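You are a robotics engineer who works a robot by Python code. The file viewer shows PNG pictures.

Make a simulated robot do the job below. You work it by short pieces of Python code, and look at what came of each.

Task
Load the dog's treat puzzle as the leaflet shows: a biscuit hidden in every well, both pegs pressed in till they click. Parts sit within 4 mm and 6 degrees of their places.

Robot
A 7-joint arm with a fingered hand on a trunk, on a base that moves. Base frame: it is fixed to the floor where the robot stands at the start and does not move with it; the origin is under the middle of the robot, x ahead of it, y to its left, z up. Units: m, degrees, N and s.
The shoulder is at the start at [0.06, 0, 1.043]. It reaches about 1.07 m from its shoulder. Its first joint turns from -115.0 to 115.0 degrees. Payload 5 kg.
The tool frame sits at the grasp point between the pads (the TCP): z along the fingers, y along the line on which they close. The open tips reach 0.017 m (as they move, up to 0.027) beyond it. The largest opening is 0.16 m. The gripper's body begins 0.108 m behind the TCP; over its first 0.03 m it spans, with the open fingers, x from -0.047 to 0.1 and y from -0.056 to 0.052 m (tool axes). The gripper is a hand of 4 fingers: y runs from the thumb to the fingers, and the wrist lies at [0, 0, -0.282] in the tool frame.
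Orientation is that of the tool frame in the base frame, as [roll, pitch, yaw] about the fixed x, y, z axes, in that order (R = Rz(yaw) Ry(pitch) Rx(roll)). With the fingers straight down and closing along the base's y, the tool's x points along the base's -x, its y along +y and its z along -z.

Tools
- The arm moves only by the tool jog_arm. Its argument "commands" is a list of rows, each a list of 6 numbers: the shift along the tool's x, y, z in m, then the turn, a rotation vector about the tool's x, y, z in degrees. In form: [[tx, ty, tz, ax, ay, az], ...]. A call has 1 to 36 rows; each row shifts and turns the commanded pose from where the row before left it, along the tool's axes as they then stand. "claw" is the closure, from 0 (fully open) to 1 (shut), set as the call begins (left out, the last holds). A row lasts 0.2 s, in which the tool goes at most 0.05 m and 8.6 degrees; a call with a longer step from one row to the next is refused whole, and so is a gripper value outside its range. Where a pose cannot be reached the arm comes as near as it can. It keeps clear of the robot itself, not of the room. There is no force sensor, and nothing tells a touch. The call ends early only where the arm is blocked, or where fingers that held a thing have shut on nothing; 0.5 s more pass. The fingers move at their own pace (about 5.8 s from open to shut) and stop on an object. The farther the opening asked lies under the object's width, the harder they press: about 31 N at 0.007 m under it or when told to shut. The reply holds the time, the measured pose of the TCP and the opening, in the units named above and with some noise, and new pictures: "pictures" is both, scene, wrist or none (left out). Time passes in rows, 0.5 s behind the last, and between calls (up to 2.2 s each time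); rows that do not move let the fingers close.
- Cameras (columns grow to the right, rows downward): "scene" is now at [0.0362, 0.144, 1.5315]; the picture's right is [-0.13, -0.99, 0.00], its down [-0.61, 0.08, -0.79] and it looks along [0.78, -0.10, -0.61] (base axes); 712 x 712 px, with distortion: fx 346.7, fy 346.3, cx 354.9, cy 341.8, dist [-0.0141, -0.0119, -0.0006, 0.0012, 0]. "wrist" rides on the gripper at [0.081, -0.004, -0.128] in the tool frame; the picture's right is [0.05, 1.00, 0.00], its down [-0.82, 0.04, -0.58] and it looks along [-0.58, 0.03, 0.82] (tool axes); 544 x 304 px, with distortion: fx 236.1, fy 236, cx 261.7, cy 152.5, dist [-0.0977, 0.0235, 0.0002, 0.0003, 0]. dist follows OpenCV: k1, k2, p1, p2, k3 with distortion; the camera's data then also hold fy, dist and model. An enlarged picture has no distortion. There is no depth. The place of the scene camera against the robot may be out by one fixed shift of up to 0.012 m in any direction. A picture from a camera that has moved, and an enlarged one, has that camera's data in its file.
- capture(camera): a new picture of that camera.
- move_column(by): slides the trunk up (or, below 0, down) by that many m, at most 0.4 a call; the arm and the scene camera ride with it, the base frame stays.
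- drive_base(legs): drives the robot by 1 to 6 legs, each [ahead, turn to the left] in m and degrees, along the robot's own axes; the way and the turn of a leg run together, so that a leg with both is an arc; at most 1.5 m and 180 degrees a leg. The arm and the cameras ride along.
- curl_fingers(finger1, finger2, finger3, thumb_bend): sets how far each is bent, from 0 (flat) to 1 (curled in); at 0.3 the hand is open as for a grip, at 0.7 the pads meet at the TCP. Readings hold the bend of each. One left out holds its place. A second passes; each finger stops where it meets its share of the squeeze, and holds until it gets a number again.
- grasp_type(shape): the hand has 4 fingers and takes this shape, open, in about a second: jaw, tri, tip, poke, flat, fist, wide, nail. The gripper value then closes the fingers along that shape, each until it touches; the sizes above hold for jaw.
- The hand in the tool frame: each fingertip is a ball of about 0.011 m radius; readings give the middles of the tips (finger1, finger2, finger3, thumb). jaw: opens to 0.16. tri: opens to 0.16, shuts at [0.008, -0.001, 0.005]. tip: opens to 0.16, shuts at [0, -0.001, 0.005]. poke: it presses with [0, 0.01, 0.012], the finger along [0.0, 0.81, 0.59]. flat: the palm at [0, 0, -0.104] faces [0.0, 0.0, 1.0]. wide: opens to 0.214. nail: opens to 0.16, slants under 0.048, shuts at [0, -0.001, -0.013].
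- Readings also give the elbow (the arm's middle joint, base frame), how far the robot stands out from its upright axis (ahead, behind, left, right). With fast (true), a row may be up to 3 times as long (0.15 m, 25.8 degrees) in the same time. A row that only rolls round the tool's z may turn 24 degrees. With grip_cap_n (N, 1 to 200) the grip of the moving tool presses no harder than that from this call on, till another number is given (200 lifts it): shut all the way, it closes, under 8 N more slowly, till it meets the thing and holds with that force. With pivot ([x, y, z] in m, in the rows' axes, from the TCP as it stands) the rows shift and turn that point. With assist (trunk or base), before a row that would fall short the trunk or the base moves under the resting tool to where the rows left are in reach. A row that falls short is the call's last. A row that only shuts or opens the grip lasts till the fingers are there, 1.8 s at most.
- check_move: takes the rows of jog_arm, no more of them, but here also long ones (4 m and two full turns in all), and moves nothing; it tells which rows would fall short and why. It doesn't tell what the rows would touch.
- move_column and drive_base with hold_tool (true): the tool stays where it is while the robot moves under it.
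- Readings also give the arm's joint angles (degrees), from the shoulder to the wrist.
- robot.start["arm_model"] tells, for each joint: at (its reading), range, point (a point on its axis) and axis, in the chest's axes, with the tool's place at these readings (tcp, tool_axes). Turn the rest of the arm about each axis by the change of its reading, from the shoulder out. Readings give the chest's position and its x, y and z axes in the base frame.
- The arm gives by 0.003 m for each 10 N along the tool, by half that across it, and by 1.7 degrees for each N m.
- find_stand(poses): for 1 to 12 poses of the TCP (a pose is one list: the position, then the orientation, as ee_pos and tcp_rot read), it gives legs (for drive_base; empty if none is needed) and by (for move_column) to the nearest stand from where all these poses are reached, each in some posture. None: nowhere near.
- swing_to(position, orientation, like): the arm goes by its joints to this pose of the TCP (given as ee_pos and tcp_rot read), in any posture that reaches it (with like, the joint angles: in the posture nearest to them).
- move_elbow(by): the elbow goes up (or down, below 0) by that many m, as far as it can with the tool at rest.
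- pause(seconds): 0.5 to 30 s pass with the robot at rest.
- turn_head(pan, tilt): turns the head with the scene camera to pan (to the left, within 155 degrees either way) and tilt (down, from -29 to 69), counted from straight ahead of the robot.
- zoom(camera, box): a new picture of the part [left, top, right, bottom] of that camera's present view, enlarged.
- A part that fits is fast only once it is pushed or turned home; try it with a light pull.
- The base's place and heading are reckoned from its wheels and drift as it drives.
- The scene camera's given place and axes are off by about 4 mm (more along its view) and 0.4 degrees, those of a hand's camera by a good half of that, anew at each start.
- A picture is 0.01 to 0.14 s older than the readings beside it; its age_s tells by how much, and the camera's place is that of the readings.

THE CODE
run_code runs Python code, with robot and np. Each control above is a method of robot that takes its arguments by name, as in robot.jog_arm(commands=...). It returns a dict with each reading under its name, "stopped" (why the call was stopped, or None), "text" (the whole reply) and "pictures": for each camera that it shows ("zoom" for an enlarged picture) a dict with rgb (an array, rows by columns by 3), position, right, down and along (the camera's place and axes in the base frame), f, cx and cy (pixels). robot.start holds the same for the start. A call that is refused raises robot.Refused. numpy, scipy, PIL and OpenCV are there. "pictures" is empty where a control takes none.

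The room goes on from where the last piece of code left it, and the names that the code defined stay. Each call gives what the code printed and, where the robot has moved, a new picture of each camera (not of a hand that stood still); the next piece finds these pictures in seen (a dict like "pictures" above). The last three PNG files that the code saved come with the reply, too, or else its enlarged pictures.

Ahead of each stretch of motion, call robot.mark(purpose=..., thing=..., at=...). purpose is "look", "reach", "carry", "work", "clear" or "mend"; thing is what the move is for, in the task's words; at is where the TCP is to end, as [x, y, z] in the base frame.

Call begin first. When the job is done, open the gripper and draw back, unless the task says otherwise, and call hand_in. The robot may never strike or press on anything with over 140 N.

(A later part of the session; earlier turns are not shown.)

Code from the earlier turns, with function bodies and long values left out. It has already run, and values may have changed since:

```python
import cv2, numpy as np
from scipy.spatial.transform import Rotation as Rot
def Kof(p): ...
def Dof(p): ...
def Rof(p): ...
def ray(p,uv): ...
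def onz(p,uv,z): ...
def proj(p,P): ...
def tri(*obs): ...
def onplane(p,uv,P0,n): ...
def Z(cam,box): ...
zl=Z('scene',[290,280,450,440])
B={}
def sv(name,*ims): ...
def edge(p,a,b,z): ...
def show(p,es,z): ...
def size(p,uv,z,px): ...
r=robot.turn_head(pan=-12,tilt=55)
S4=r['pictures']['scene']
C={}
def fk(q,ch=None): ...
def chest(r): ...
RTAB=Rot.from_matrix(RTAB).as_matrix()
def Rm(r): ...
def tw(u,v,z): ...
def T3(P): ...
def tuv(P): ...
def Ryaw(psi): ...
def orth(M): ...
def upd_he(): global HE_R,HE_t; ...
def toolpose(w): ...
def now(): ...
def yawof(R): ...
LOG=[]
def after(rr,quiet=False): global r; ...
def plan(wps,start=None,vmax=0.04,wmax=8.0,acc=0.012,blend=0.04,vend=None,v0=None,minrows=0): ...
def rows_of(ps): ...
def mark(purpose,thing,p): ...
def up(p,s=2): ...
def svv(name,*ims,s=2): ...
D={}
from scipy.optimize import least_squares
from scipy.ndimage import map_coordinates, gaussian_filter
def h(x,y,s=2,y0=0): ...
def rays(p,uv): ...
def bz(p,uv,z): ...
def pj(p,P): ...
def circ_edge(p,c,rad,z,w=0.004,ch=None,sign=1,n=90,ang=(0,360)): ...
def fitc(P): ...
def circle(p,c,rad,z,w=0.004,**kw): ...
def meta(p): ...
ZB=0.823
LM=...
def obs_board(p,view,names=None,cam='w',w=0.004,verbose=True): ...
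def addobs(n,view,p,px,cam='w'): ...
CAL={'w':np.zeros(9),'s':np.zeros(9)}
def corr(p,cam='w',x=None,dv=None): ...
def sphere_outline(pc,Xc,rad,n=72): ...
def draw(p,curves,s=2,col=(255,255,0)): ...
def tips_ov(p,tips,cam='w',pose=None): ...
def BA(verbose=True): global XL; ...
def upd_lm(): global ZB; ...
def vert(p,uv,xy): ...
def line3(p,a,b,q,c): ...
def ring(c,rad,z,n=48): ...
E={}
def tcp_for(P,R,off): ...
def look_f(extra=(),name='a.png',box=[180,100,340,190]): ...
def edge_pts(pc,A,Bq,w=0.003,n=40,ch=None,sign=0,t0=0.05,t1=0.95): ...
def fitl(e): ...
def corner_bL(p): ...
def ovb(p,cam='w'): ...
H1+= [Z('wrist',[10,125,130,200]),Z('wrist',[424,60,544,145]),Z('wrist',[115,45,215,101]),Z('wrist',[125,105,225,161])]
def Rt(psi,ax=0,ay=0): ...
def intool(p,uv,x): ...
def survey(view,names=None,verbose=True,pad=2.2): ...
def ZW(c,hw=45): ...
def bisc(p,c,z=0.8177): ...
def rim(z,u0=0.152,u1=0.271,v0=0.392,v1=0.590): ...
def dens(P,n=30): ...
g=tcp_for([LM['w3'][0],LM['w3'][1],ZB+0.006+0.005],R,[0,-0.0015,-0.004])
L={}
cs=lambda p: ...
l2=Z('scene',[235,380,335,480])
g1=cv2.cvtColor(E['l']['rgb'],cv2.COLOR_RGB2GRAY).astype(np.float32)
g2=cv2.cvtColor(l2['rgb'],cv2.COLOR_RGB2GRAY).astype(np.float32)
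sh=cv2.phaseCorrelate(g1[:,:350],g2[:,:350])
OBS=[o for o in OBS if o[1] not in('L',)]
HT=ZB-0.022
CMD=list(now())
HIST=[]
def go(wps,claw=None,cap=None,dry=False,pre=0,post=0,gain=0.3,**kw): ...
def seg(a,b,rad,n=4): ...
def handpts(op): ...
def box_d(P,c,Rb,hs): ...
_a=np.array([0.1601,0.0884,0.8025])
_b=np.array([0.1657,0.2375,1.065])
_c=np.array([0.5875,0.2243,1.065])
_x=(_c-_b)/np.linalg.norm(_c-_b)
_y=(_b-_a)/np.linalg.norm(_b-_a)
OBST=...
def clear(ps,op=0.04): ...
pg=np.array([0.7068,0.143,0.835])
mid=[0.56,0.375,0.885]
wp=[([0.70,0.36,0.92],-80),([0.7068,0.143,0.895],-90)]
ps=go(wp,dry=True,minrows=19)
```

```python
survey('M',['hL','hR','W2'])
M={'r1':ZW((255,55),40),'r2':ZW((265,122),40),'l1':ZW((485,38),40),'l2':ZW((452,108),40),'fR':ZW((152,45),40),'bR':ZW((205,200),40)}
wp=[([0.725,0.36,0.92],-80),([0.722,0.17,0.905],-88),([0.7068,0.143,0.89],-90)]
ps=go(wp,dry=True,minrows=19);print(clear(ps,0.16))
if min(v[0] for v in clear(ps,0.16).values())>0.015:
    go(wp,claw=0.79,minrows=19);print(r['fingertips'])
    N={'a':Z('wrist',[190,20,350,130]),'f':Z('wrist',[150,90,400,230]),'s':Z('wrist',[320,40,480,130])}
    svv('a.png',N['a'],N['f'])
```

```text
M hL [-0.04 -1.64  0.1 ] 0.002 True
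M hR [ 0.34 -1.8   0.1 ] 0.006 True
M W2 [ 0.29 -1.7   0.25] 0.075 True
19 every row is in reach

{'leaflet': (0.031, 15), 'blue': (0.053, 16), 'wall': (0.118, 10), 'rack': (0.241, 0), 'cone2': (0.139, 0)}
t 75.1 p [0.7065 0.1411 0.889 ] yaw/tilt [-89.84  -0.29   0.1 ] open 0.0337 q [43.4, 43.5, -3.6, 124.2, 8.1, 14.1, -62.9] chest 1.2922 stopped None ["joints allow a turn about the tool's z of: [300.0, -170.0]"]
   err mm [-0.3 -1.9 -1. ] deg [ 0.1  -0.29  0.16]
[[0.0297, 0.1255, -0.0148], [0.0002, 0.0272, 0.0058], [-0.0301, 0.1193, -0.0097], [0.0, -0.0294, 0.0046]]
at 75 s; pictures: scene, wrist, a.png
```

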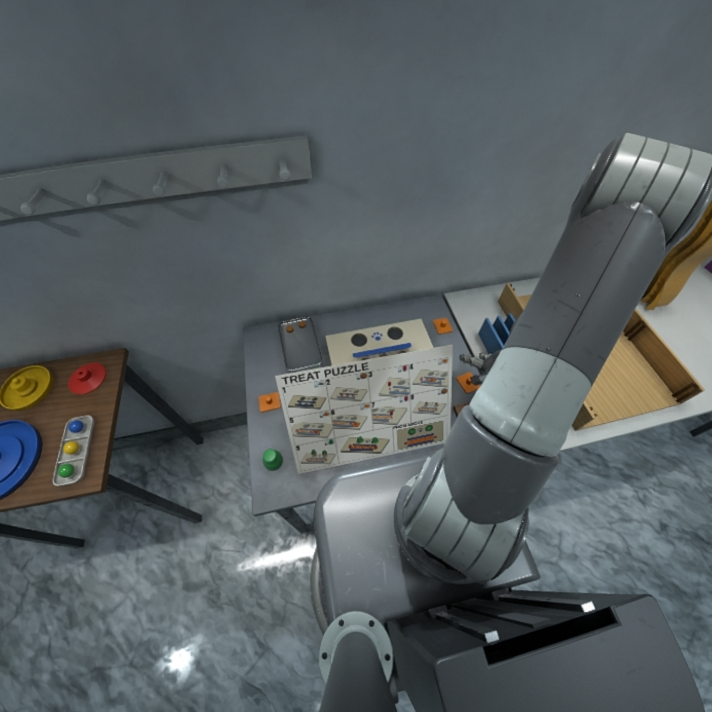

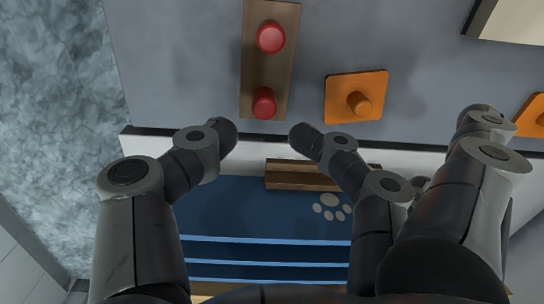

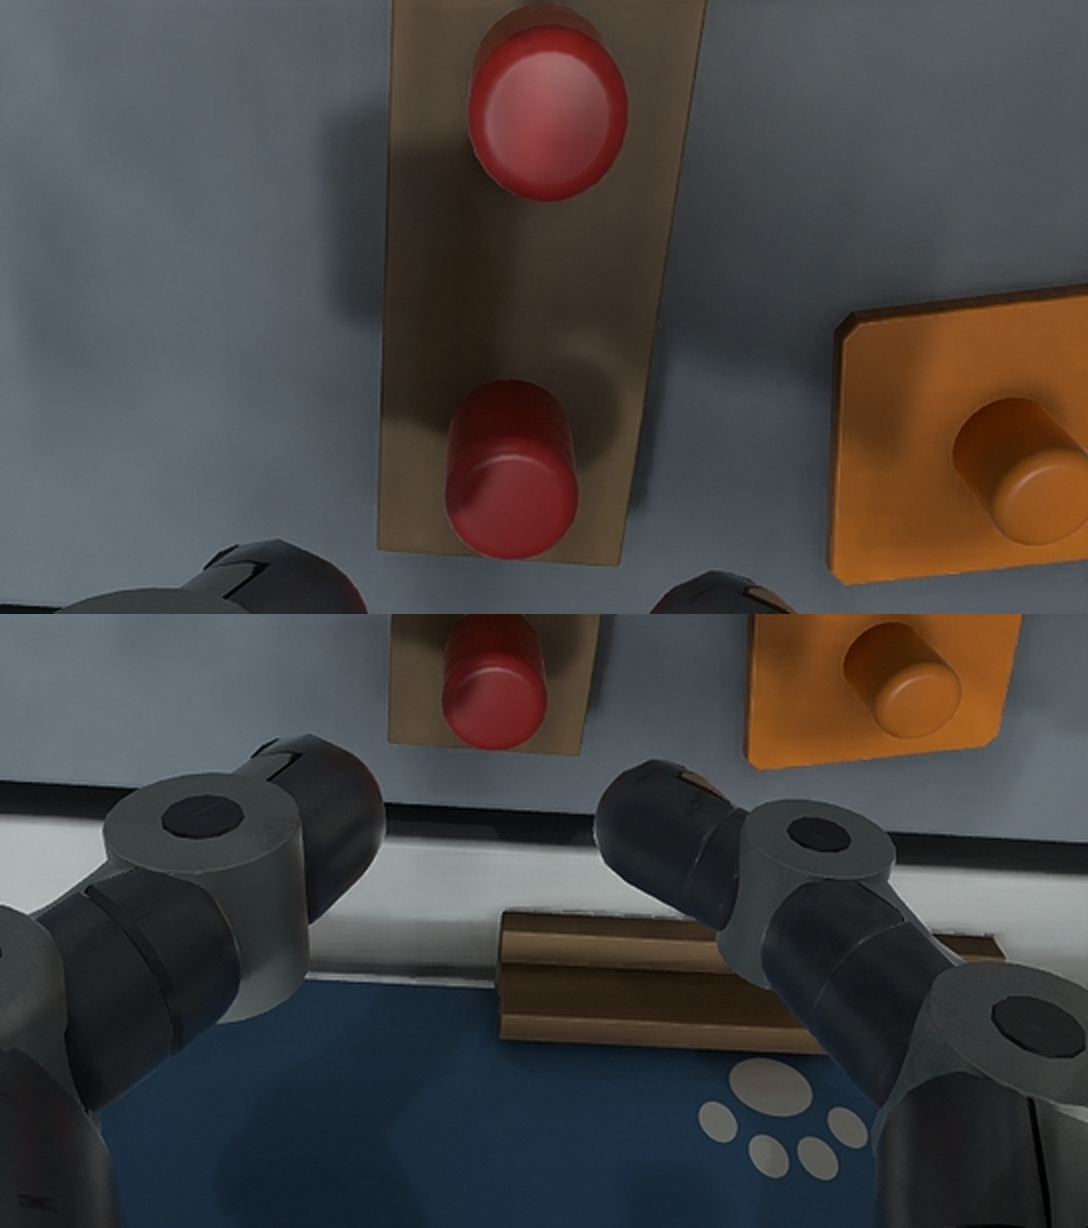

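```python
def setpose(p,pose):
    q=dict(p);tp,R=pose;Rw=RTAB@R;q['position']=tw(*tp)+Rw@HE_t;q['right'],q['down'],q['along']=(Rw@HE_R).T;return q
def cc(p,pose=None): return corr(setpose(p,CMD if pose is None else pose))
from skimage import measure as skm
```

```text
Traceback (most recent call last):
  File "code42", line 5, in <module>
    from skimage import measure as skm
ModuleNotFoundError: No module named 'skimage'
at 75 s; pictures: none, as the robot has not moved
```

```python
def redness(p):
    im=gaussian_filter(p['rgb'].astype(float),(0.8,0.8,0));return (im[...,0]-im[...,1])/(im[...,0]+im[...,1]+8)-0.7*(im[...,1]-im[...,2])/(im[...,0]+im[...,1]+8)
def contours(score,th,minlen=150,s=4):
    big=cv2.resize(score.astype(np.float32),None,fx=s,fy=s,interpolation=cv2.INTER_LINEAR)
    cs_,_=cv2.findContours((big>th).astype(np.uint8),cv2.RETR_EXTERNAL,cv2.CHAIN_APPROX_NONE)
    return [(c[::6,0]+0.5)/s for c in cs_ if len(c)>minlen*s]
def cyl_res(o,d,base,axis,rad,hgt,fil=0.002,filb=0.0005):
    # least signed distance of each ray to a rounded cylinder
    c=base+axis*hgt/2;t0=(c-o)@d.T
    def sd(t):
        P=o+d*t[:,None]-c;z=P@axis;rho=np.linalg.norm(P-np.outer(z,axis),axis=1);f=np.where(z>0,fil,filb)
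        a=rho-(rad-f);b=abs(z)-(hgt/2-f);return np.hypot(np.maximum(a,0),np.maximum(b,0))+np.minimum(np.maximum(a,b),0)-f
    lo=t0-0.05;hi=t0+0.05
    for i in range(45):
        m1=lo+(hi-lo)*0.382;m2=lo+(hi-lo)*0.618;k=sd(m1)<sd(m2);hi=np.where(k,m2,hi);lo=np.where(k,lo,m1)
    return sd((lo+hi)/2)
N['pose']=(CMD[0].copy(),CMD[1].copy())
pc=cc(N['a']);cn=sorted(contours(redness(N['a']),0.2),key=lambda c:c[:,1].mean());EZ=np.array([0,0,1.])
for zb in (0.8165,0.8185,0.8205):
    o,d=rays(pc,cn[1]);s1=least_squares(lambda x:1e3*cyl_res(o,d,np.r_[x[:2],zb],EZ,x[2],x[3]),[0.706,0.143,0.0105,0.026],loss='soft_l1',f_scale=0.1,diff_step=1e-5,x_scale=1e-3)
    o,d=rays(pc,cn[0]);s2=least_squares(lambda x:1e3*cyl_res(o,d,np.r_[x[:2],zb],EZ,x[2],s1.x[3]),[0.653,0.143,0.0105],loss='soft_l1',f_scale=0.1,diff_step=1e-5,x_scale=1e-3)
    print(zb,s1.x,np.std(s1.fun),s2.x,np.std(s2.fun),'holder',bz(pc,[h(378,549),h(620,566)],zb))
    print('   scene',bz(cs(E['r']),[(413,494),(365,387)],zb))
print('sl3',bz(pc,[h(851,328),h(839,578)],0.8077))
sv('a.png',np.vstack([draw(N['a'],cn),up(N['s'])]))
```

```text
0.8165 [0.7064 0.1438 0.0102 0.0274] 0.10530569690521414 [0.6524 0.1457 0.0102] 0.37573955227819594 holder [[0.7291 0.1211 0.8165]
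 [0.7304 0.1654 0.8165]]
   scene [[0.729  0.1209 0.8165]
 [0.7309 0.1645 0.8165]]
0.8185 [0.7055 0.1438 0.0101 0.0271] 0.10431783741867008 [0.6521 0.1456 0.0101] 0.364675093948904 holder [[0.7281 0.1212 0.8185]
 [0.7293 0.1651 0.8185]]
   scene [[0.728  0.1203 0.8185]
 [0.7299 0.1637 0.8185]]
0.8205 [0.7047 0.1437 0.01   0.0269] 0.10333029337956627 [0.6518 0.1455 0.01  ] 0.35437483876063236 holder [[0.727  0.1214 0.8205]
 [0.7283 0.1649 0.8205]]
   scene [[0.727  0.1197 0.8205]
 [0.7288 0.163  0.8205]]
sl3 [[0.6877 0.2012 0.8077]
 [0.7356 0.2091 0.8077]]
at 75 s; pictures: a.png
```

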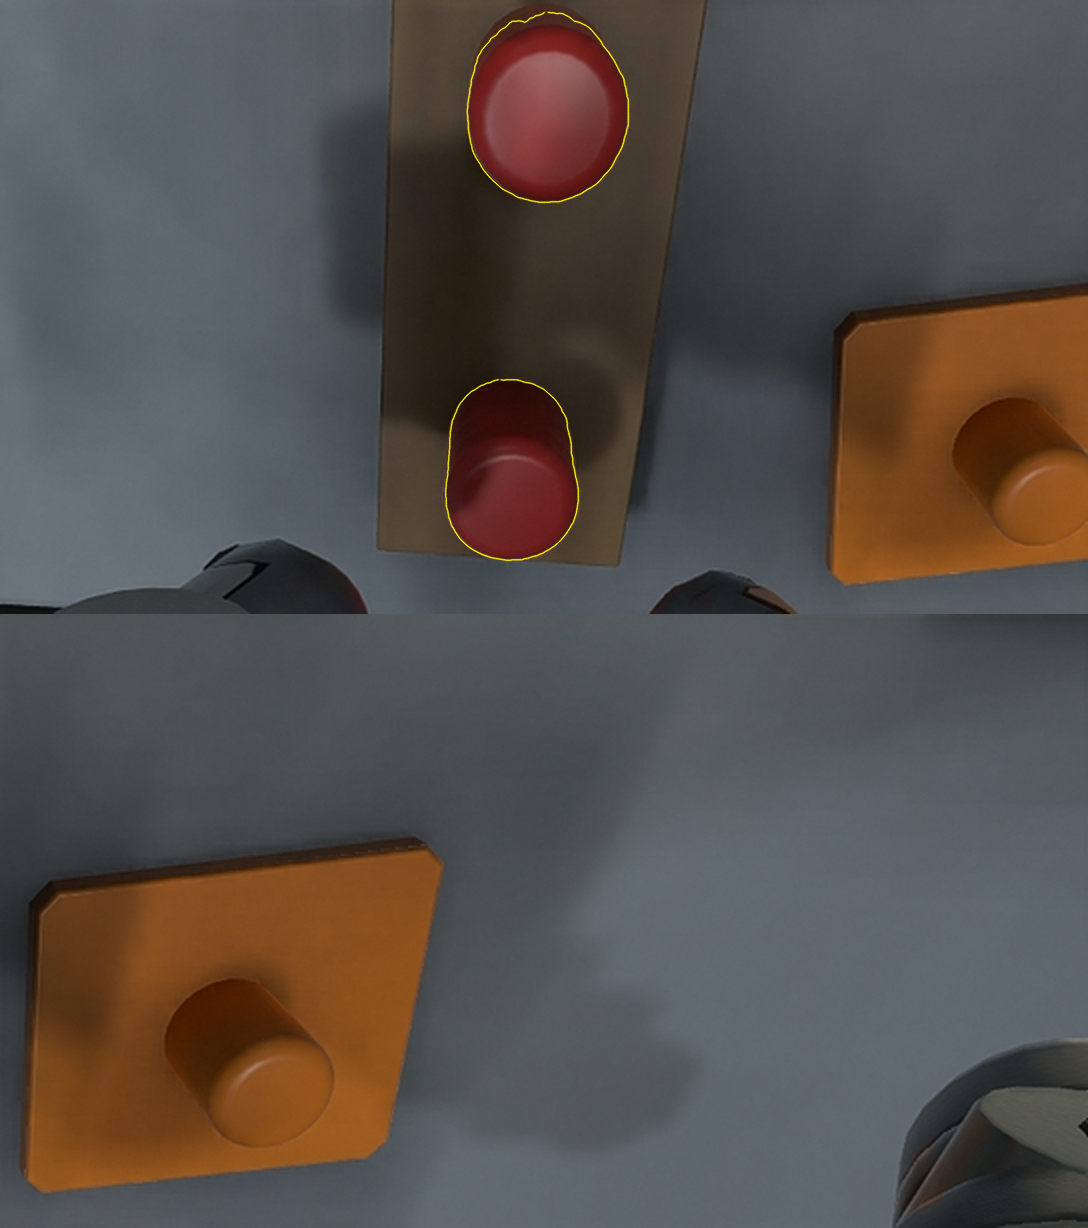

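```python
N['cn']=cn
g=tcp_for([0.7057,0.1438,0.8375],-90,[0,-0.0005,0.005])
mark('reach','peg',g)
go([(g,-90)],vend=(0.008,0.012),gain=0)
P1=Z('wrist',[205,95,325,163]);P1pose=(CMD[0].copy(),CMD[1].copy())
c2=max(contours(redness(P1),0.2),key=len)
def fit2(obs,x0):
    def f(x): return 1e3*np.concatenate([cyl_res(*rays(pc,c),x[:3],EZ,x[3],x[4]) for pc,c in obs])
    s=least_squares(f,x0,loss='soft_l1',f_scale=0.1,diff_step=1e-5,x_scale=1e-3);return s.x,np.std(s.fun)
print(fit2([(cc(N['a'],N['pose']),cn[1]),(cc(P1),c2)],[0.7057,0.1438,0.818,0.01,0.027]))
print(fit2([(corr(N['a']),cn[1]),(corr(P1),c2)],[0.7057,0.1438,0.818,0.01,0.027]))
sv('a.png',draw(P1,[c2]+[(c,(0,255,255)) for c in tips_ov(P1,r['fingertips'])]))
```

```text
t 76.6 p [0.706  0.1438 0.8417] yaw/tilt [-89.93  -0.3    0.17] open 0.0337 q [44.5, 50.7, -2.1, 121.3, 9.4, 9.0, -61.5] chest 1.2922 stopped None ["joints allow a turn about the tool's z of: [300.0, -180.0]"]
   err mm [ 0.3 -0.5 -0.8] deg [ 0.17 -0.3   0.07]
(array([0.7042, 0.144 , 0.8222, 0.01  , 0.026 ]), np.float64(0.19389107710498385))
(array([0.7036, 0.1434, 0.8233, 0.0099, 0.0256]), np.float64(0.5009090777601869))
at 77 s; pictures: scene, wrist, a.png
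```

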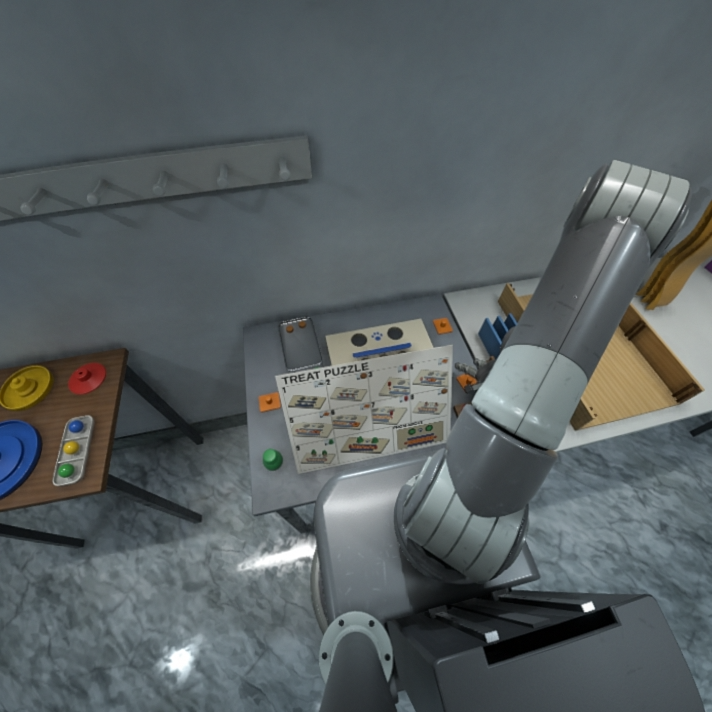

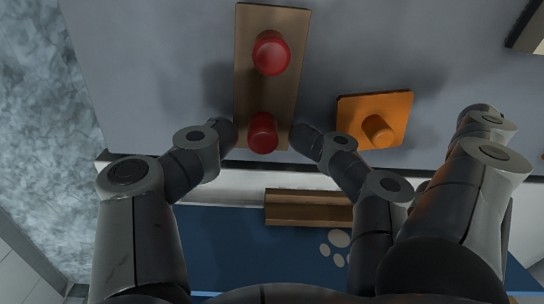

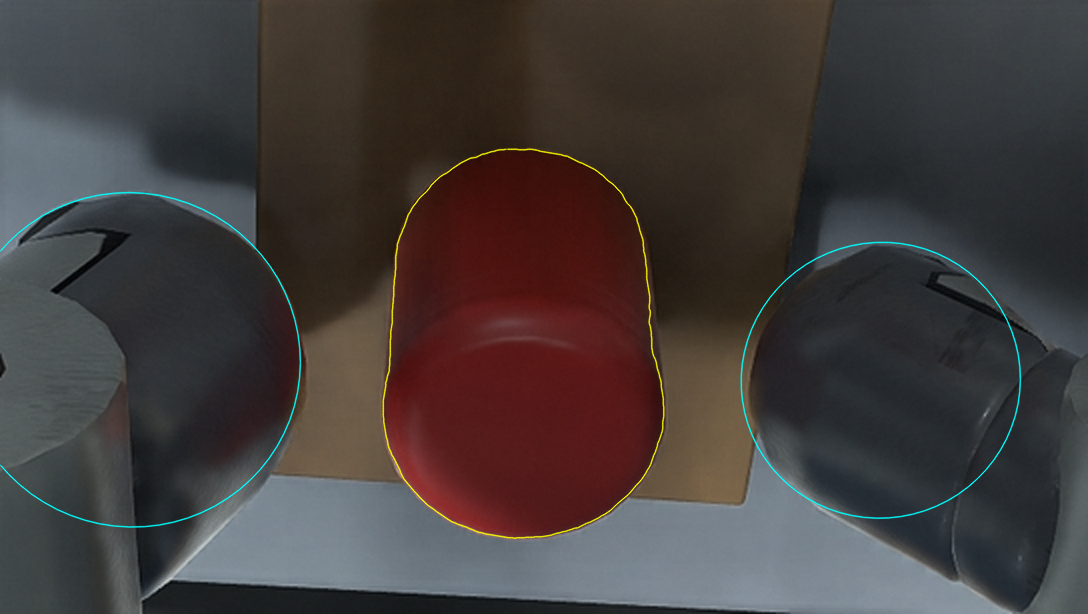

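```python
P2=Z('wrist',[205,0,345,79]);P3=Z('wrist',[310,80,450,159])
def line_fit(pc,A,Bq,z,w=0.003,**kw):
    e=edge_pts(pc,np.r_[A[:2],z],np.r_[Bq[:2],z],w,**kw);l=fitl(e);return l
for zb in (0.818,0.820,0.822):
    a=bz(cc(P1),[h(258,100),h(257,240),h(815,100),h(790,250),h(744,503),h(300,477)],zb)
    b=bz(cc(N['a'],N['pose']),[h(382,400),h(379.5,500),h(645,400),h(630,500),h(620,566),h(378,549)],zb)
    print(zb,'\n',a[:,:2].T,'\n',b[:,:2].T)
svv('a.png',P2,P3)
```

```text
0.818 
 [[0.6932 0.7058 0.6911 0.7046 0.7304 0.7295]
 [0.1226 0.1222 0.1669 0.1666 0.1656 0.1255]] 
 [[0.7004 0.7187 0.6982 0.7165 0.7296 0.7283]
 [0.1221 0.1215 0.1661 0.1656 0.1652 0.1212]]
0.82 
 [[0.6923 0.7047 0.6902 0.7035 0.729  0.7281]
 [0.1228 0.1225 0.1665 0.1662 0.1652 0.1257]] 
 [[0.6997 0.7177 0.6975 0.7156 0.7286 0.7273]
 [0.1222 0.1217 0.1658 0.1653 0.1649 0.1213]]
0.822 
 [[0.6914 0.7036 0.6893 0.7025 0.7276 0.7267]
 [0.123  0.1227 0.1662 0.1659 0.1649 0.1259]] 
 [[0.6989 0.7168 0.6968 0.7147 0.7275 0.7262]
 [0.1224 0.1218 0.1656 0.165  0.1647 0.1215]]
at 77 s; pictures: a.png
```

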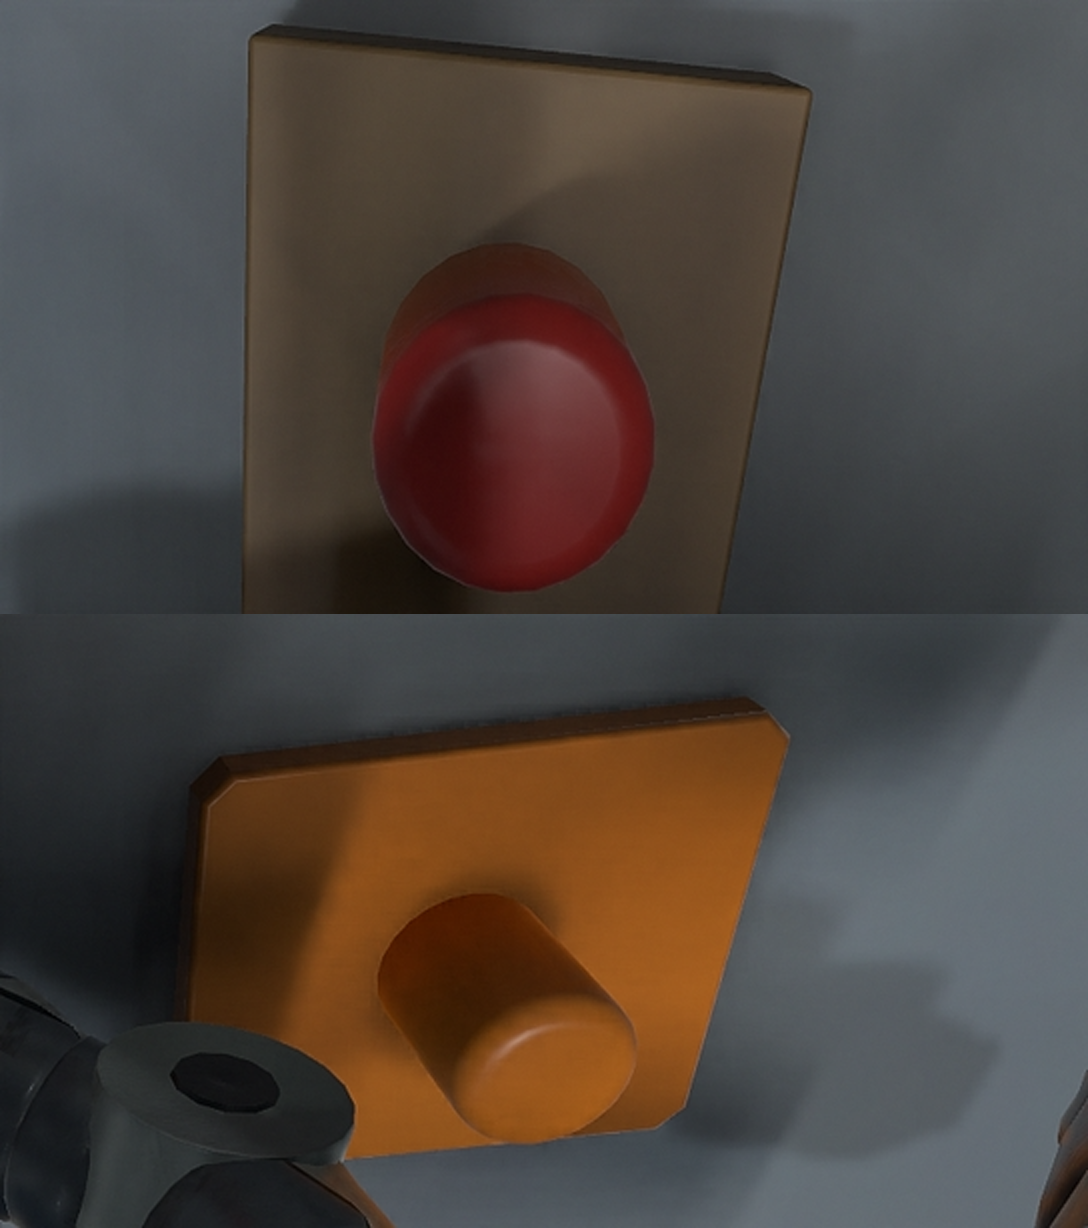

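```python
print(bz(cc(P2),[h(248,39),h(813,92)],0.8215))
g=tcp_for([0.7045,0.1440,0.8405],-90,[0,-0.0005,0.005])
mark('reach','peg',g)
go([(g,-90)],claw=1,cap=200,post=4,gain=0);print(r['fingertips'])
def peg_in_hand(name='a.png',th=0.2):
    p=Z('wrist',[215,95,315,163]);I=(np.zeros(3),np.eye(3));pc=cc(p,I)
    c=max(contours(redness(p),th),key=len);o,d=rays(pc,c)
    def ax(x): return Rot.from_euler('xy',x[3:5],degrees=True).apply([0,0,-1.])
    def f(x): return np.r_[1e3*cyl_res(o,d,x[:3],ax(x),0.01,0.026),x[4]/3*0.3]
    s=least_squares(f,[0.0001,-0.001,0.024,0.01,0.01],loss='cauchy',f_scale=0.12,x_scale=[1e-3]*3+[2,2],diff_step=None);x=s.x
    Rr=Rot.from_euler('xy',x[3:5],degrees=True).as_matrix()
    sv(name,draw(p,[c]+[(pj(pc,ring((0,0),0.01,-z)@Rr.T+x[:3]),(0,255,255)) for z in(0,0.024)]));print('peg base in tool',x,np.median(abs(s.fun)));return x,p
x1,pp1=peg_in_hand()
mark('carry','peg',[LM['hL'][0],LM['hL'][1],ZB+0.024])
go([(CMD[0]+[0,0,0.045],-90)],v0=(0.008,0.015),gain=0);print(r['fingertips'])
x2,pp2=peg_in_hand('b.png')
```

```text
[[0.6286 0.1251 0.8215]
 [0.6299 0.1686 0.8215]]
t 78.3 p [0.7043 0.1449 0.8462] yaw/tilt [-89.78  -0.29   0.11] open 0.0167 q [44.1, 50.2, -2.2, 121.5, 9.3, 9.4, -61.4] chest 1.2922 stopped None ["joints allow a turn about the tool's z of: [300.0, -180.0]"]
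   err mm [-0.2  0.4  0.7] deg [ 0.11 -0.29  0.22]
[[0.0299, 0.1087, -0.0031], [0.0003, 0.0173, 0.0062], [-0.0302, 0.1085, -0.0029], [-0.0004, -0.0188, 0.0031]]
peg base in tool [-0.0017 -0.0006  0.0274  4.814   7.9368] 0.090305800162793
t 79.8 p [0.7049 0.1439 0.8914] yaw/tilt [-89.77   0.19  -0.17] open 0.0167 q [42.3, 43.6, -4.4, 123.7, 10.1, 15.4, -65.0] chest 1.2926 stopped None ["joints allow a turn about the tool's z of: [300.0, -170.0]"]
   err mm [ 0.4 -0.6  0.9] deg [-0.17  0.19  0.23]
[[0.0309, 0.0952, 0.0043], [0.0003, 0.0173, 0.0062], [-0.0297, 0.0982, 0.0034], [-0.0004, -0.0188, 0.0031]]
peg base in tool [-0.0025 -0.0003  0.0285  4.1297  7.9645] 0.10003362021553422
at 80 s; pictures: scene, wrist, a.png, b.png
```

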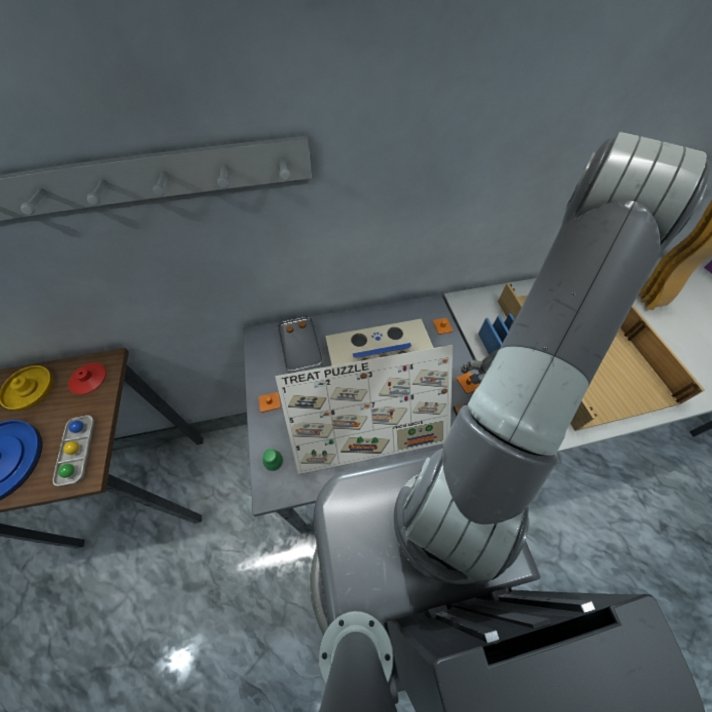

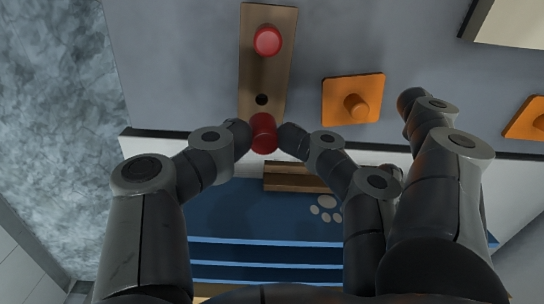

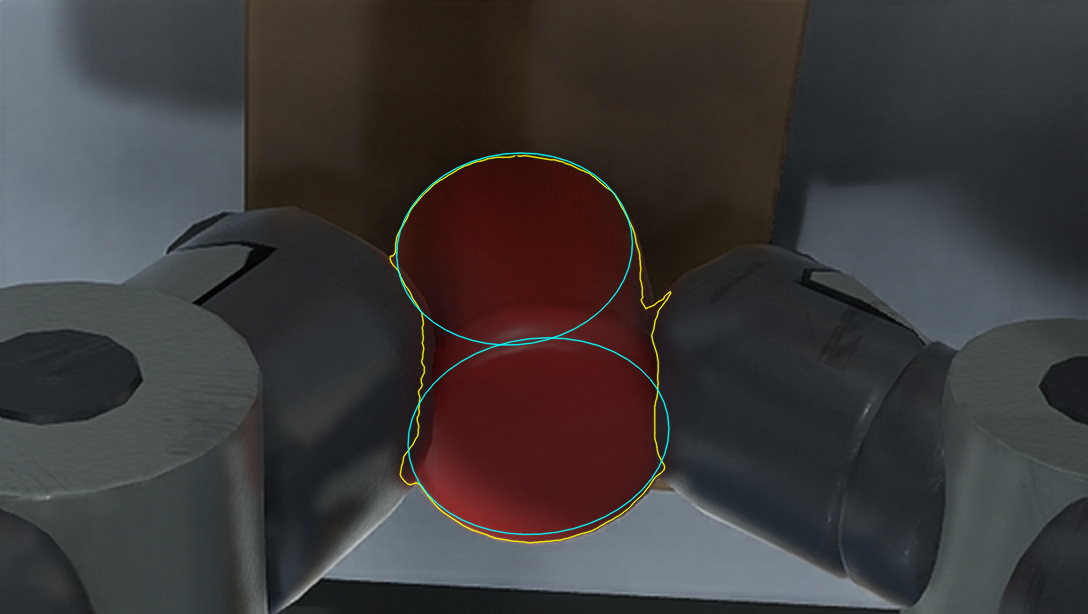

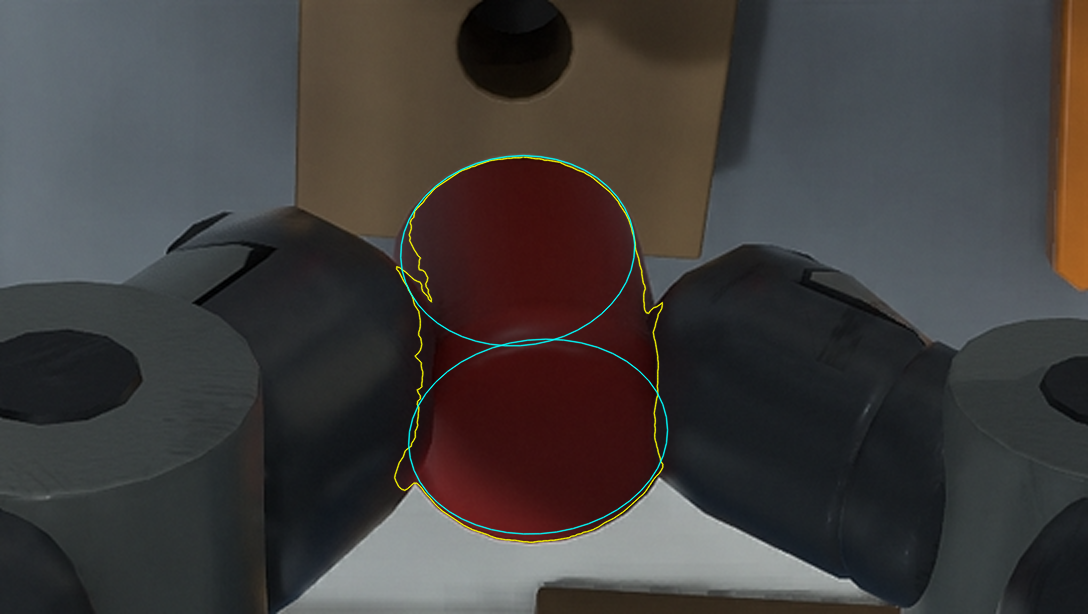

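```python
I0=(np.zeros(3),np.eye(3))
def cyl_pts(base,axis,rad,hgt,fil=0.002):
    a=np.cross(axis,[1,0,0]);a/=np.linalg.norm(a);b=np.cross(axis,a);t=np.linspace(0,2*np.pi,120,endpoint=False);c=np.outer(np.cos(t),a)+np.outer(np.sin(t),b)
    pr=[(rad,0.0003)]+[(rad-fil+fil*np.cos(q),hgt-fil+fil*np.sin(q)) for q in np.linspace(0,np.pi/2,6)]
    return np.vstack([base+c*r_+axis*z for r_,z in pr])
def hull(uv,step=2.5):
    H_=cv2.convexHull(uv.astype(np.float32))[:,0].astype(float);H_=np.vstack([H_,H_[:1]]);s=np.r_[0,np.cumsum(np.linalg.norm(np.diff(H_,axis=0),axis=1))]
    t=np.arange(0,s[-1],step);P=np.c_[np.interp(t,s,H_[:,0]),np.interp(t,s,H_[:,1])];T=np.roll(P,-1,0)-np.roll(P,1,0);Nn=np.c_[T[:,1],-T[:,0]];Nn/=np.linalg.norm(Nn,axis=1)[:,None]
    return P,Nn*np.sign(((P-P.mean(0))*Nn).sum(1))[:,None]
def snap(p,P,Nn,w=4,ming=2.0):
    im=gaussian_filter(p['rgb'].astype(float),(0.6,0.6,0));t=np.arange(-w,w+.01,0.1);Q=P[:,None]+Nn[:,None]*t[None,:,None]
    v=np.stack([map_coordinates(im[...,k],[Q[...,1]-.5,Q[...,0]-.5],order=3,prefilter=False,mode='nearest') for k in range(3)],-1);gr=np.linalg.norm(np.gradient(v,0.1,axis=1),axis=2)
    k=gr.argmax(1);hh,ww=im.shape[:2];ok=(k>1)&(k<len(t)-2)&(gr.max(1)>ming)&(P.min(1)>w)&(P[:,0]<ww-w)&(P[:,1]<hh-w);return Q[np.arange(len(P)),k],ok
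def axis_of(x): return Rot.from_euler('xy',x[3:5],degrees=True).apply([0,0,-1.])
def fit_held(p,x0,sd,tips=None,fil=0.002):
    pc=cc(p,I0);x=np.array(x0,float);x0=x.copy()
    for w in(7,4,3):
        P,Nn=hull(pj(pc,cyl_pts(x[:3],axis_of(x),x[5],x[6],fil)));e,ok=snap(p,P,Nn,w);o,d=rays(pc,e)
        if tips is not None:
            for t,rad in((tips[1],0.0105),(tips[3],0.0125)): ok&=np.linalg.norm(np.cross(d/np.linalg.norm(d,axis=1)[:,None],np.array(t)+[0,0.001,0]-o),axis=1)>rad+0.001
        d=d[ok]/np.linalg.norm(d[ok],axis=1)[:,None]
        s=least_squares(lambda y:np.r_[np.arctan(1e3*cyl_res(o,d,y[:3],axis_of(y),y[5],y[6],fil)/0.2)*0.5,(y-x0)/sd],x,x_scale=[1e-3]*3+[2,2,1e-3,1e-3]);x=s.x
    print(x,'res',np.median(abs(1e3*cyl_res(o,d,x[:3],axis_of(x),x[5],x[6],fil))).round(3),'n',ok.sum())
    return x,draw(p,[(hull(pj(pc,cyl_pts(x[:3],axis_of(x),x[5],x[6],fil)))[0],(0,255,255))]+[[q] for q in e[ok][::2]])
hz=Z('wrist',[215,65,315,121]);xh,res,_=circle(cc(hz),(0.7045,0.144),0.006,0.8215,0.002);print('holder hole',xh,res)
xa,ia=fit_held(P1,[0.0012,0,0.021,0,0,0.01,0.026],[.003,.003,.0003,.3,.3,.001,.002],fil=0.0025)
xb,ib=fit_held(pp2,[0.0,-0.0005,0.0235,4,2,xa[5],xa[6]],[.003,.003,.0007,5,5,.00002,.00005],r['fingertips'],fil=0.0025)
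xc,ic=fit_held(pp1,[0.0,-0.0005,0.0235,4,2,xa[5],xa[6]],[.003,.003,.0007,5,5,.00002,.00005],r['fingertips'],fil=0.0025)
sv('a.png',ia[100:600,330:730],ib[100:600,330:730],ic[100:600,330:730])
```

```text
holder hole [0.7052 0.1438 0.0058] 5.326939442407358e-05
[ 0.0008 -0.0001  0.021   0.1437 -0.004   0.0103  0.0256] res 0.041 n 220
[-0.0009 -0.0005  0.0235  4.3759  1.654   0.0103  0.0256] res 0.02 n 124
[-0.0009 -0.0005  0.0234  4.5521  1.3573  0.0103  0.0256] res 0.028 n 124
at 80 s; pictures: a.png
```

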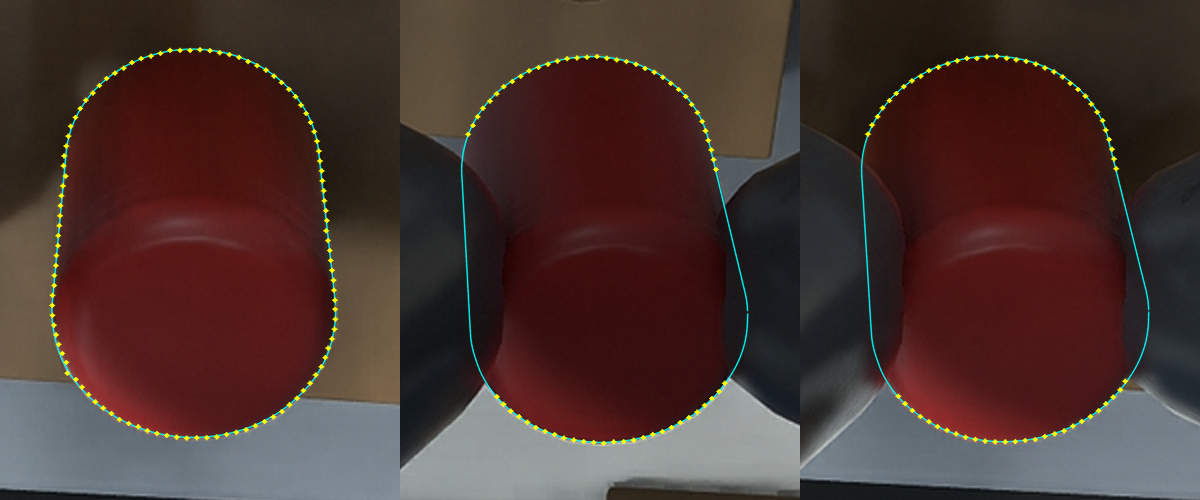

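```python
PEGR,PEGH=xa[5],xa[6]
def Rpeg(x): return Rot.from_euler('xy',x[3:5],degrees=True).as_matrix()
Rp=Ryaw(-90.8)@Rpeg(xb).T
hl=np.array([LM['hL'][0],LM['hL'][1],ZB]);seat=tcp_for(hl,Rp,xb[:3]);print(seat)
wp=[([0.724,0.19,0.905],-90),([0.72,0.375,0.91],-90),([0.42,0.37,0.905],Rp),(seat+[0,0,0.037],Rp)]
ps=go(wp,dry=True,blend=0.06);cl=clear(ps,0.02);print(cl)
assert min(v[0] for v in cl.values())>0.015
mark('carry','peg',seat)
go(wp,blend=0.06,gain=0)
def circ_rep(names,pose=None):
    w=robot.capture(camera='wrist')['pictures']['wrist'];out={}
    for n in names:
        u,v,rad=LM[n];uv=pj(cc(w,pose),ring((u,v),rad+0.005,ZB));lo=uv.min(0);hi=uv.max(0);p=ZW((lo+hi)/2,max(45,(hi-lo)[1]*1.05,(hi-lo)[0]*0.6))
        x,res,px=circle(cc(p,pose),(u,v),rad,ZB,0.003);x2=bz(corr(p),px,ZB)[0]
        print(n,'by cmd',((x-[u,v,rad])*1e3).round(2),'by reading',((x2[:2]-[u,v])*1e3).round(2),round(res*1e3,3));out[n]=(x,p,px)
    return out
Q1=circ_rep(['hL','w1']);Q1pose=(CMD[0].copy(),CMD[1].copy())
pp3=Z('wrist',[215,95,315,163]);xd,id_=fit_held(pp3,xb,[.003,.003,.0007,5,5,.00002,.00005],r['fingertips'],fil=0.0025);sv('a.png',id_)
```

```text
[0.3682 0.3627 0.848 ]
19 every row is in reach

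{'leaflet': (0.031, 4), 'blue': (0.047, 4), 'wall': (0.109, 10), 'rack': (0.166, 17), 'cone2': (0.07, 19)}
t 83.8 p [0.3676 0.3623 0.8855] yaw/tilt [-90.61  -1.86   4.  ] open 0.0168 q [-15.3, 48.5, -11.0, 113.1, 17.4, 18.7, -18.7] chest 1.2929 stopped None ["joints allow a turn about the tool's z of: [240.0, -220.0]"]
   err mm [-0.6 -0.4  0.5] deg [-0.36 -0.15  0.18]
hL by cmd [1.51 0.67 0.09] by reading [ 1.28 -0.03] 0.006
w1 by cmd [ 2.38  0.55 -0.62] by reading [2.36 0.  ] 0.312
[-0.0009 -0.0006  0.0234  4.6071  1.7984  0.0103  0.0256] res 0.036 n 122
at 84 s; pictures: scene, wrist, a.png
```

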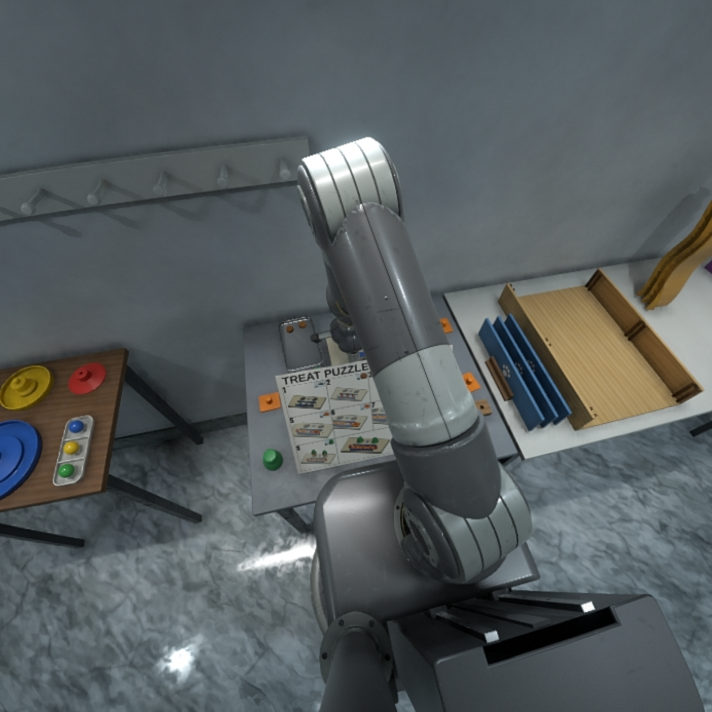

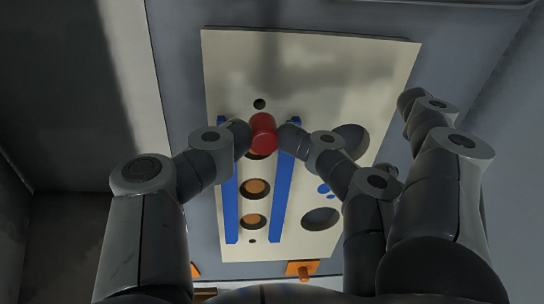

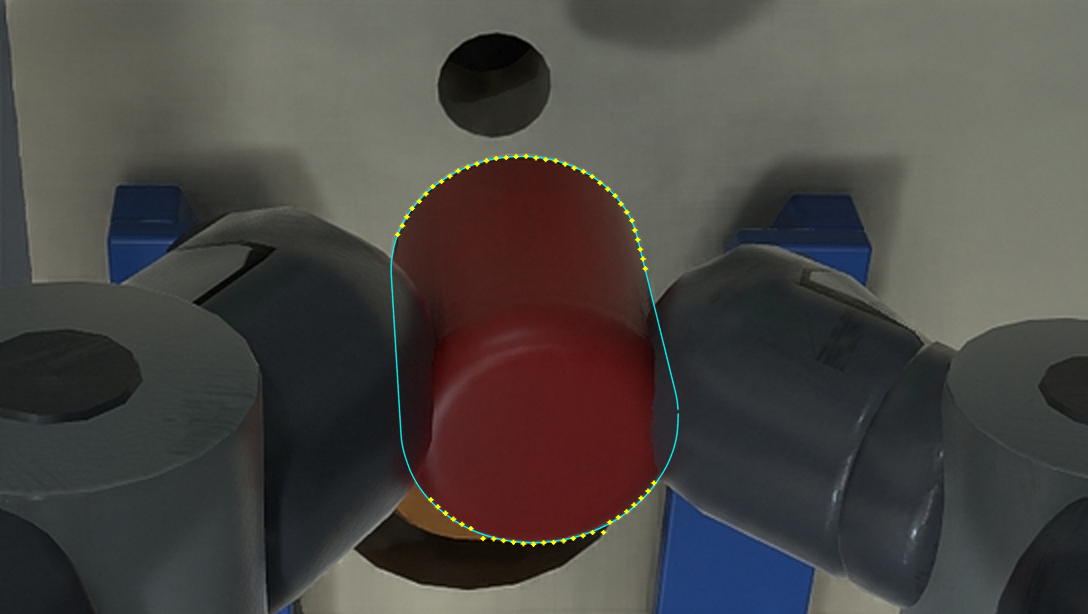

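```python
BC=np.array([LM['w2'][0],LM['w2'][1],ZB]);BA_=np.arctan2(LM['hR'][1]-LM['hL'][1],LM['hR'][0]-LM['hL'][0]);RB=Rot.from_euler('z',BA_).as_matrix();print(np.degrees(BA_),{n:(XL[n]-BC)@RB for n in('hL','hR','w1','w3','W1','W2','bL','bR')})
def b2t(P): return np.array(P,float)@RB.T+BC
def t2b(P): return (np.array(P,float)-BC)@RB
HX=float(t2b(XL['hR'])[0]-t2b(XL['hL'])[0])/2
MK=['pitch','Wx','Wy','rh','rw','rW','X','Yf','Yn','rx','ro','ri','rz'];MP=np.array([0.061,0.061,0.09,0.0054,0.0178,0.0266,0.165,0.13,-0.046,0.0945,0.037,0.020,0.0095])
def feats(m):
    pitch,Wx,Wy,rh,rw,rW,X,Yf,Yn,rx,ro,ri,rz=m
    F=[('c',(-HX,0),rh),('c',(HX,0),rh),('c',(-pitch,0),rw),('c',(0,0),rw),('c',(pitch,0),rw),('c',(-Wx,Wy),rW),('c',(Wx,Wy),rW)]
    # line: axis of the normal, place, extent, z, outward sign, colour
    F+=[('l',0,-X,(Yn,Yf),0,-1,'b'),('l',0,X,(Yn,Yf),0,1,'b'),('l',1,Yf,(-X,X),0,1,'b'),('l',1,Yn,(-X,X),0,-1,'b')]
    for s in(1,-1):
        F+=[('l',1,s*ro,(-rx,rx),rz,s,'r'),('l',1,s*ri,(-0.084,0.084),rz,-s,'r')]+[('l',0,e*rx,(s*0.026,s*0.036),rz,e,'r') for e in(1,-1)]
    return F
def samp(p,uv): return np.stack([map_coordinates(p['rgb'][...,k].astype(float),[uv[:,1]-.5,uv[:,0]-.5],order=1,mode='nearest') for k in range(3)],-1)
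def is_board(c): return (c[:,1]>55)&(c[:,1]-c[:,2]>2)&(abs(c[:,0]-c[:,1])<0.1*c[:,1])&(c[:,0]>c[:,2]+1)
def is_blue(c): return (c[:,2]>1.3*c[:,0]+8)&(c[:,2]>1.15*c[:,1])
def collect(p,pose,m,wmm=2.5):
    pc=cc(p,pose);o=t2b(T3(pc['position']));out=[]
    for i,f in enumerate(feats(m)):
        if f[0]=='c':
            t=np.linspace(0,2*np.pi,40,endpoint=False);n=-np.c_[np.cos(t),np.sin(t),0*t];P=np.r_[f[1],0]-n*f[2];col='b'
        else:
            t=np.linspace(*f[3],max(6,int(abs(f[3][1]-f[3][0])/0.004)))[1:-1];P=np.zeros((len(t),3));P[:,f[1]]=f[2];P[:,1-f[1]]=t;P[:,2]=f[4];n=np.zeros_like(P);n[:,f[1]]=f[5];col=f[6]
            if col=='r' and (o[f[1]]-f[2])*f[5]>-0.002: continue
        dep=(b2t(P)-T3(pc['position']))@(RTAB.T@pc['along']);k=dep>0.04
        if k.sum()<2: continue
        P=P[k];n=n[k];uv=pj(pc,b2t(P));tg=pj(pc,b2t(P+1e-4*np.cross(n,EZ)))-uv;Nn=np.c_[tg[:,1],-tg[:,0]];Nn/=np.linalg.norm(Nn,axis=1)[:,None];Nn*=np.sign(((pj(pc,b2t(P+1e-4*n))-uv)*Nn).sum(1))[:,None]
        k=(uv.min(1)>0)&(uv[:,0]<p['rgb'].shape[1])&(uv[:,1]<p['rgb'].shape[0])
        if k.sum()<2: continue
        w=max(3,wmm*1e-3*pc['f']/np.median(dep));e,ok=snap(p,uv[k],Nn[k],w,3);ci=samp(p,e-2.5*Nn[k]);co=samp(p,e+2.5*Nn[k])
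        ok&=(is_board(ci)&(ci.sum(1)>co.sum(1))) if col=='b' else (is_blue(ci)&~is_blue(co))
        if ok.sum()>1: out.append((i,(e[ok]-[p['cx'],p['cy']])/p['f']))
    return out
def pose_d(pose,x): return (pose[0]+x[:3],Rot.from_rotvec(x[3:6],degrees=True).as_matrix()@pose[1])
def eres(data,pose,m,cal):
    tp,R=pose;Rc=R@HE_R;o=t2b(tp+R@HE_t+Rc@cal[:3]);Rc=RB.T@Rc@Rot.from_rotvec(cal[3:6],degrees=True).as_matrix();F=feats(m);out=[]
    for i,xn in data:
        f=F[i];d=np.c_[(xn-cal[7:9])/(1+cal[6]),np.ones(len(xn))]@Rc.T;z=0 if f[0]=='c' else f[4];t=(z-o[2])/d[:,2];P=o+d*t[:,None]
        out.append(((np.linalg.norm(P[:,:2]-f[1],axis=1)-f[2]) if f[0]=='c' else P[:,f[1]]-f[2])*0.18/np.maximum(t,0.15))
    return np.concatenate(out)*1e3
def rob(e,c): return np.sign(e)*np.sqrt(np.log1p((e/c)**2))
def tiles(): return [Z('wrist',[x,y,x+180,y+101]) for y in(0,95,190) for x in(20,182,344)]
def pnp(pics,pose=None,verbose=True):
    pose=(CMD[0].copy(),CMD[1].copy()) if pose is None else pose;x=np.zeros(6)
    for wmm,c in((3.5,1.0),(1.2,0.25),(0.6,0.12)):
        data=sum([collect(p,pose_d(pose,x),MP,wmm) for p in pics],[])
        s=least_squares(lambda y:np.r_[rob(eres(data,pose_d(pose,y),MP,CAL['w']),c)*0.5,y/[.003,.003,.003,.4,.4,.4]],x,x_scale=[1e-3]*3+[.3]*3);x=s.x
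    e=eres(data,pose_d(pose,x),MP,CAL['w'])
    if verbose: print('pnp - given: mm',(x[:3]*1e3).round(2),'deg',x[3:].round(2),'n',len(e),'med',np.median(abs(e)).round(3))
    return pose_d(pose,x),data
VIEWS={'Q1':tiles(),'H':H1,'M':list(M.values()),'D':[D['b'],D['c']],'C':C['w_all'][:4]}
FIT={k:pnp(v,toolpose(v[0])) for k,v in VIEWS.items()}
def joint():
    global MP
    ks=list(FIT);given={k:toolpose(VIEWS[k][0]) for k in ks};x0=np.r_[MP,CAL['w'],np.concatenate([np.r_[FIT[k][0][0]-given[k][0],Rot.from_matrix(FIT[k][0][1]@given[k][1].T).as_rotvec(degrees=True)] for k in ks])];nm=len(MP)
    def f(x):
        m=x[:nm];cal=x[nm:nm+9];v=x[nm+9:].reshape(-1,6)
        return np.concatenate([rob(eres(FIT[k][1],pose_d(given[k],v[i]),m,cal),0.15)*0.5 for i,k in enumerate(ks)]+[(cal-CAL0)/[.0005,.0007,.001,.1,.1,.1,.003,.003,.003],(v/[.001,.001,.001,.1,.1,.1]).ravel(),(m-MP)/0.003])
    s=least_squares(f,x0,x_scale='jac',max_nfev=60);x=s.x;MP=x[:nm];print(dict(zip(MK,(MP*1e3).round(2).tolist())));print('cal',x[nm:nm+9])
    for k,v in zip(ks,x[nm+9:].reshape(-1,6)): print(k,(v[:3]*1e3).round(2),v[3:].round(2),np.median(abs(eres(FIT[k][1],pose_d(given[k],v),MP,x[nm:nm+9]))).round(3))
    return x[nm:nm+9]
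CAL0=CAL['w'].copy();cal=joint()
```

```text
-0.810521993996826 {'hL': array([-0.1062,  0.    ,  0.    ]), 'hR': array([ 0.106,  0.   , -0.   ]), 'w1': array([-0.0611,  0.    ,  0.    ]), 'w3': array([ 0.0611,  0.    , -0.    ]), 'W1': array([-0.061 ,  0.0903,  0.    ]), 'W2': array([ 0.0612,  0.0902, -0.    ]), 'bL': array([-0.1652,  0.1296, -0.    ]), 'bR': array([ 0.1653,  0.1301, -0.    ])}
pnp - given: mm [-0.35 -0.11 -1.18] deg [0.11 0.12 0.2 ] n 531 med 0.068
pnp - given: mm [-0.34  0.1  -0.46] deg [-0.07 -0.07 -0.02] n 590 med 0.066
pnp - given: mm [-0.71  1.64 -1.85] deg [ 0.52 -0.18  0.  ] n 107 med 0.049
pnp - given: mm [ 0.66  0.09 -1.1 ] deg [-0.05 -0.01  0.  ] n 487 med 0.054
pnp - given: mm [ 0.24 -0.55 -1.23] deg [ 0.08  0.   -0.01] n 737 med 0.05
{'pitch': 61.08, 'Wx': 61.07, 'Wy': 90.07, 'rh': 5.47, 'rw': 17.9, 'rW': 26.82, 'X': 165.18, 'Yf': 130.1, 'Yn': -46.02, 'rx': 95.1, 'ro': 37.04, 'ri': 20.04, 'rz': 10.65}
cal [-0.0005 -0.0002 -0.0042 -0.2346 -0.0933  0.1676  0.0008  0.0011  0.    ]
Q1 [-0.85 -0.25 -0.41] [0.03 0.1  0.07] 0.035
H [-0.07 -0.2   0.18] [ 0.03 -0.01 -0.02] 0.034
M [0.   1.63 0.17] [0.04 0.   0.04] 0.024
D [ 0.91 -0.16 -0.35] [ 0.02  0.02 -0.01] 0.042
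C [0.88 0.1  0.24] [ 0.02 -0.06 -0.04] 0.029
at 84 s; pictures: 243_zoom.png, 244_zoom.png, 245_zoom.png
```

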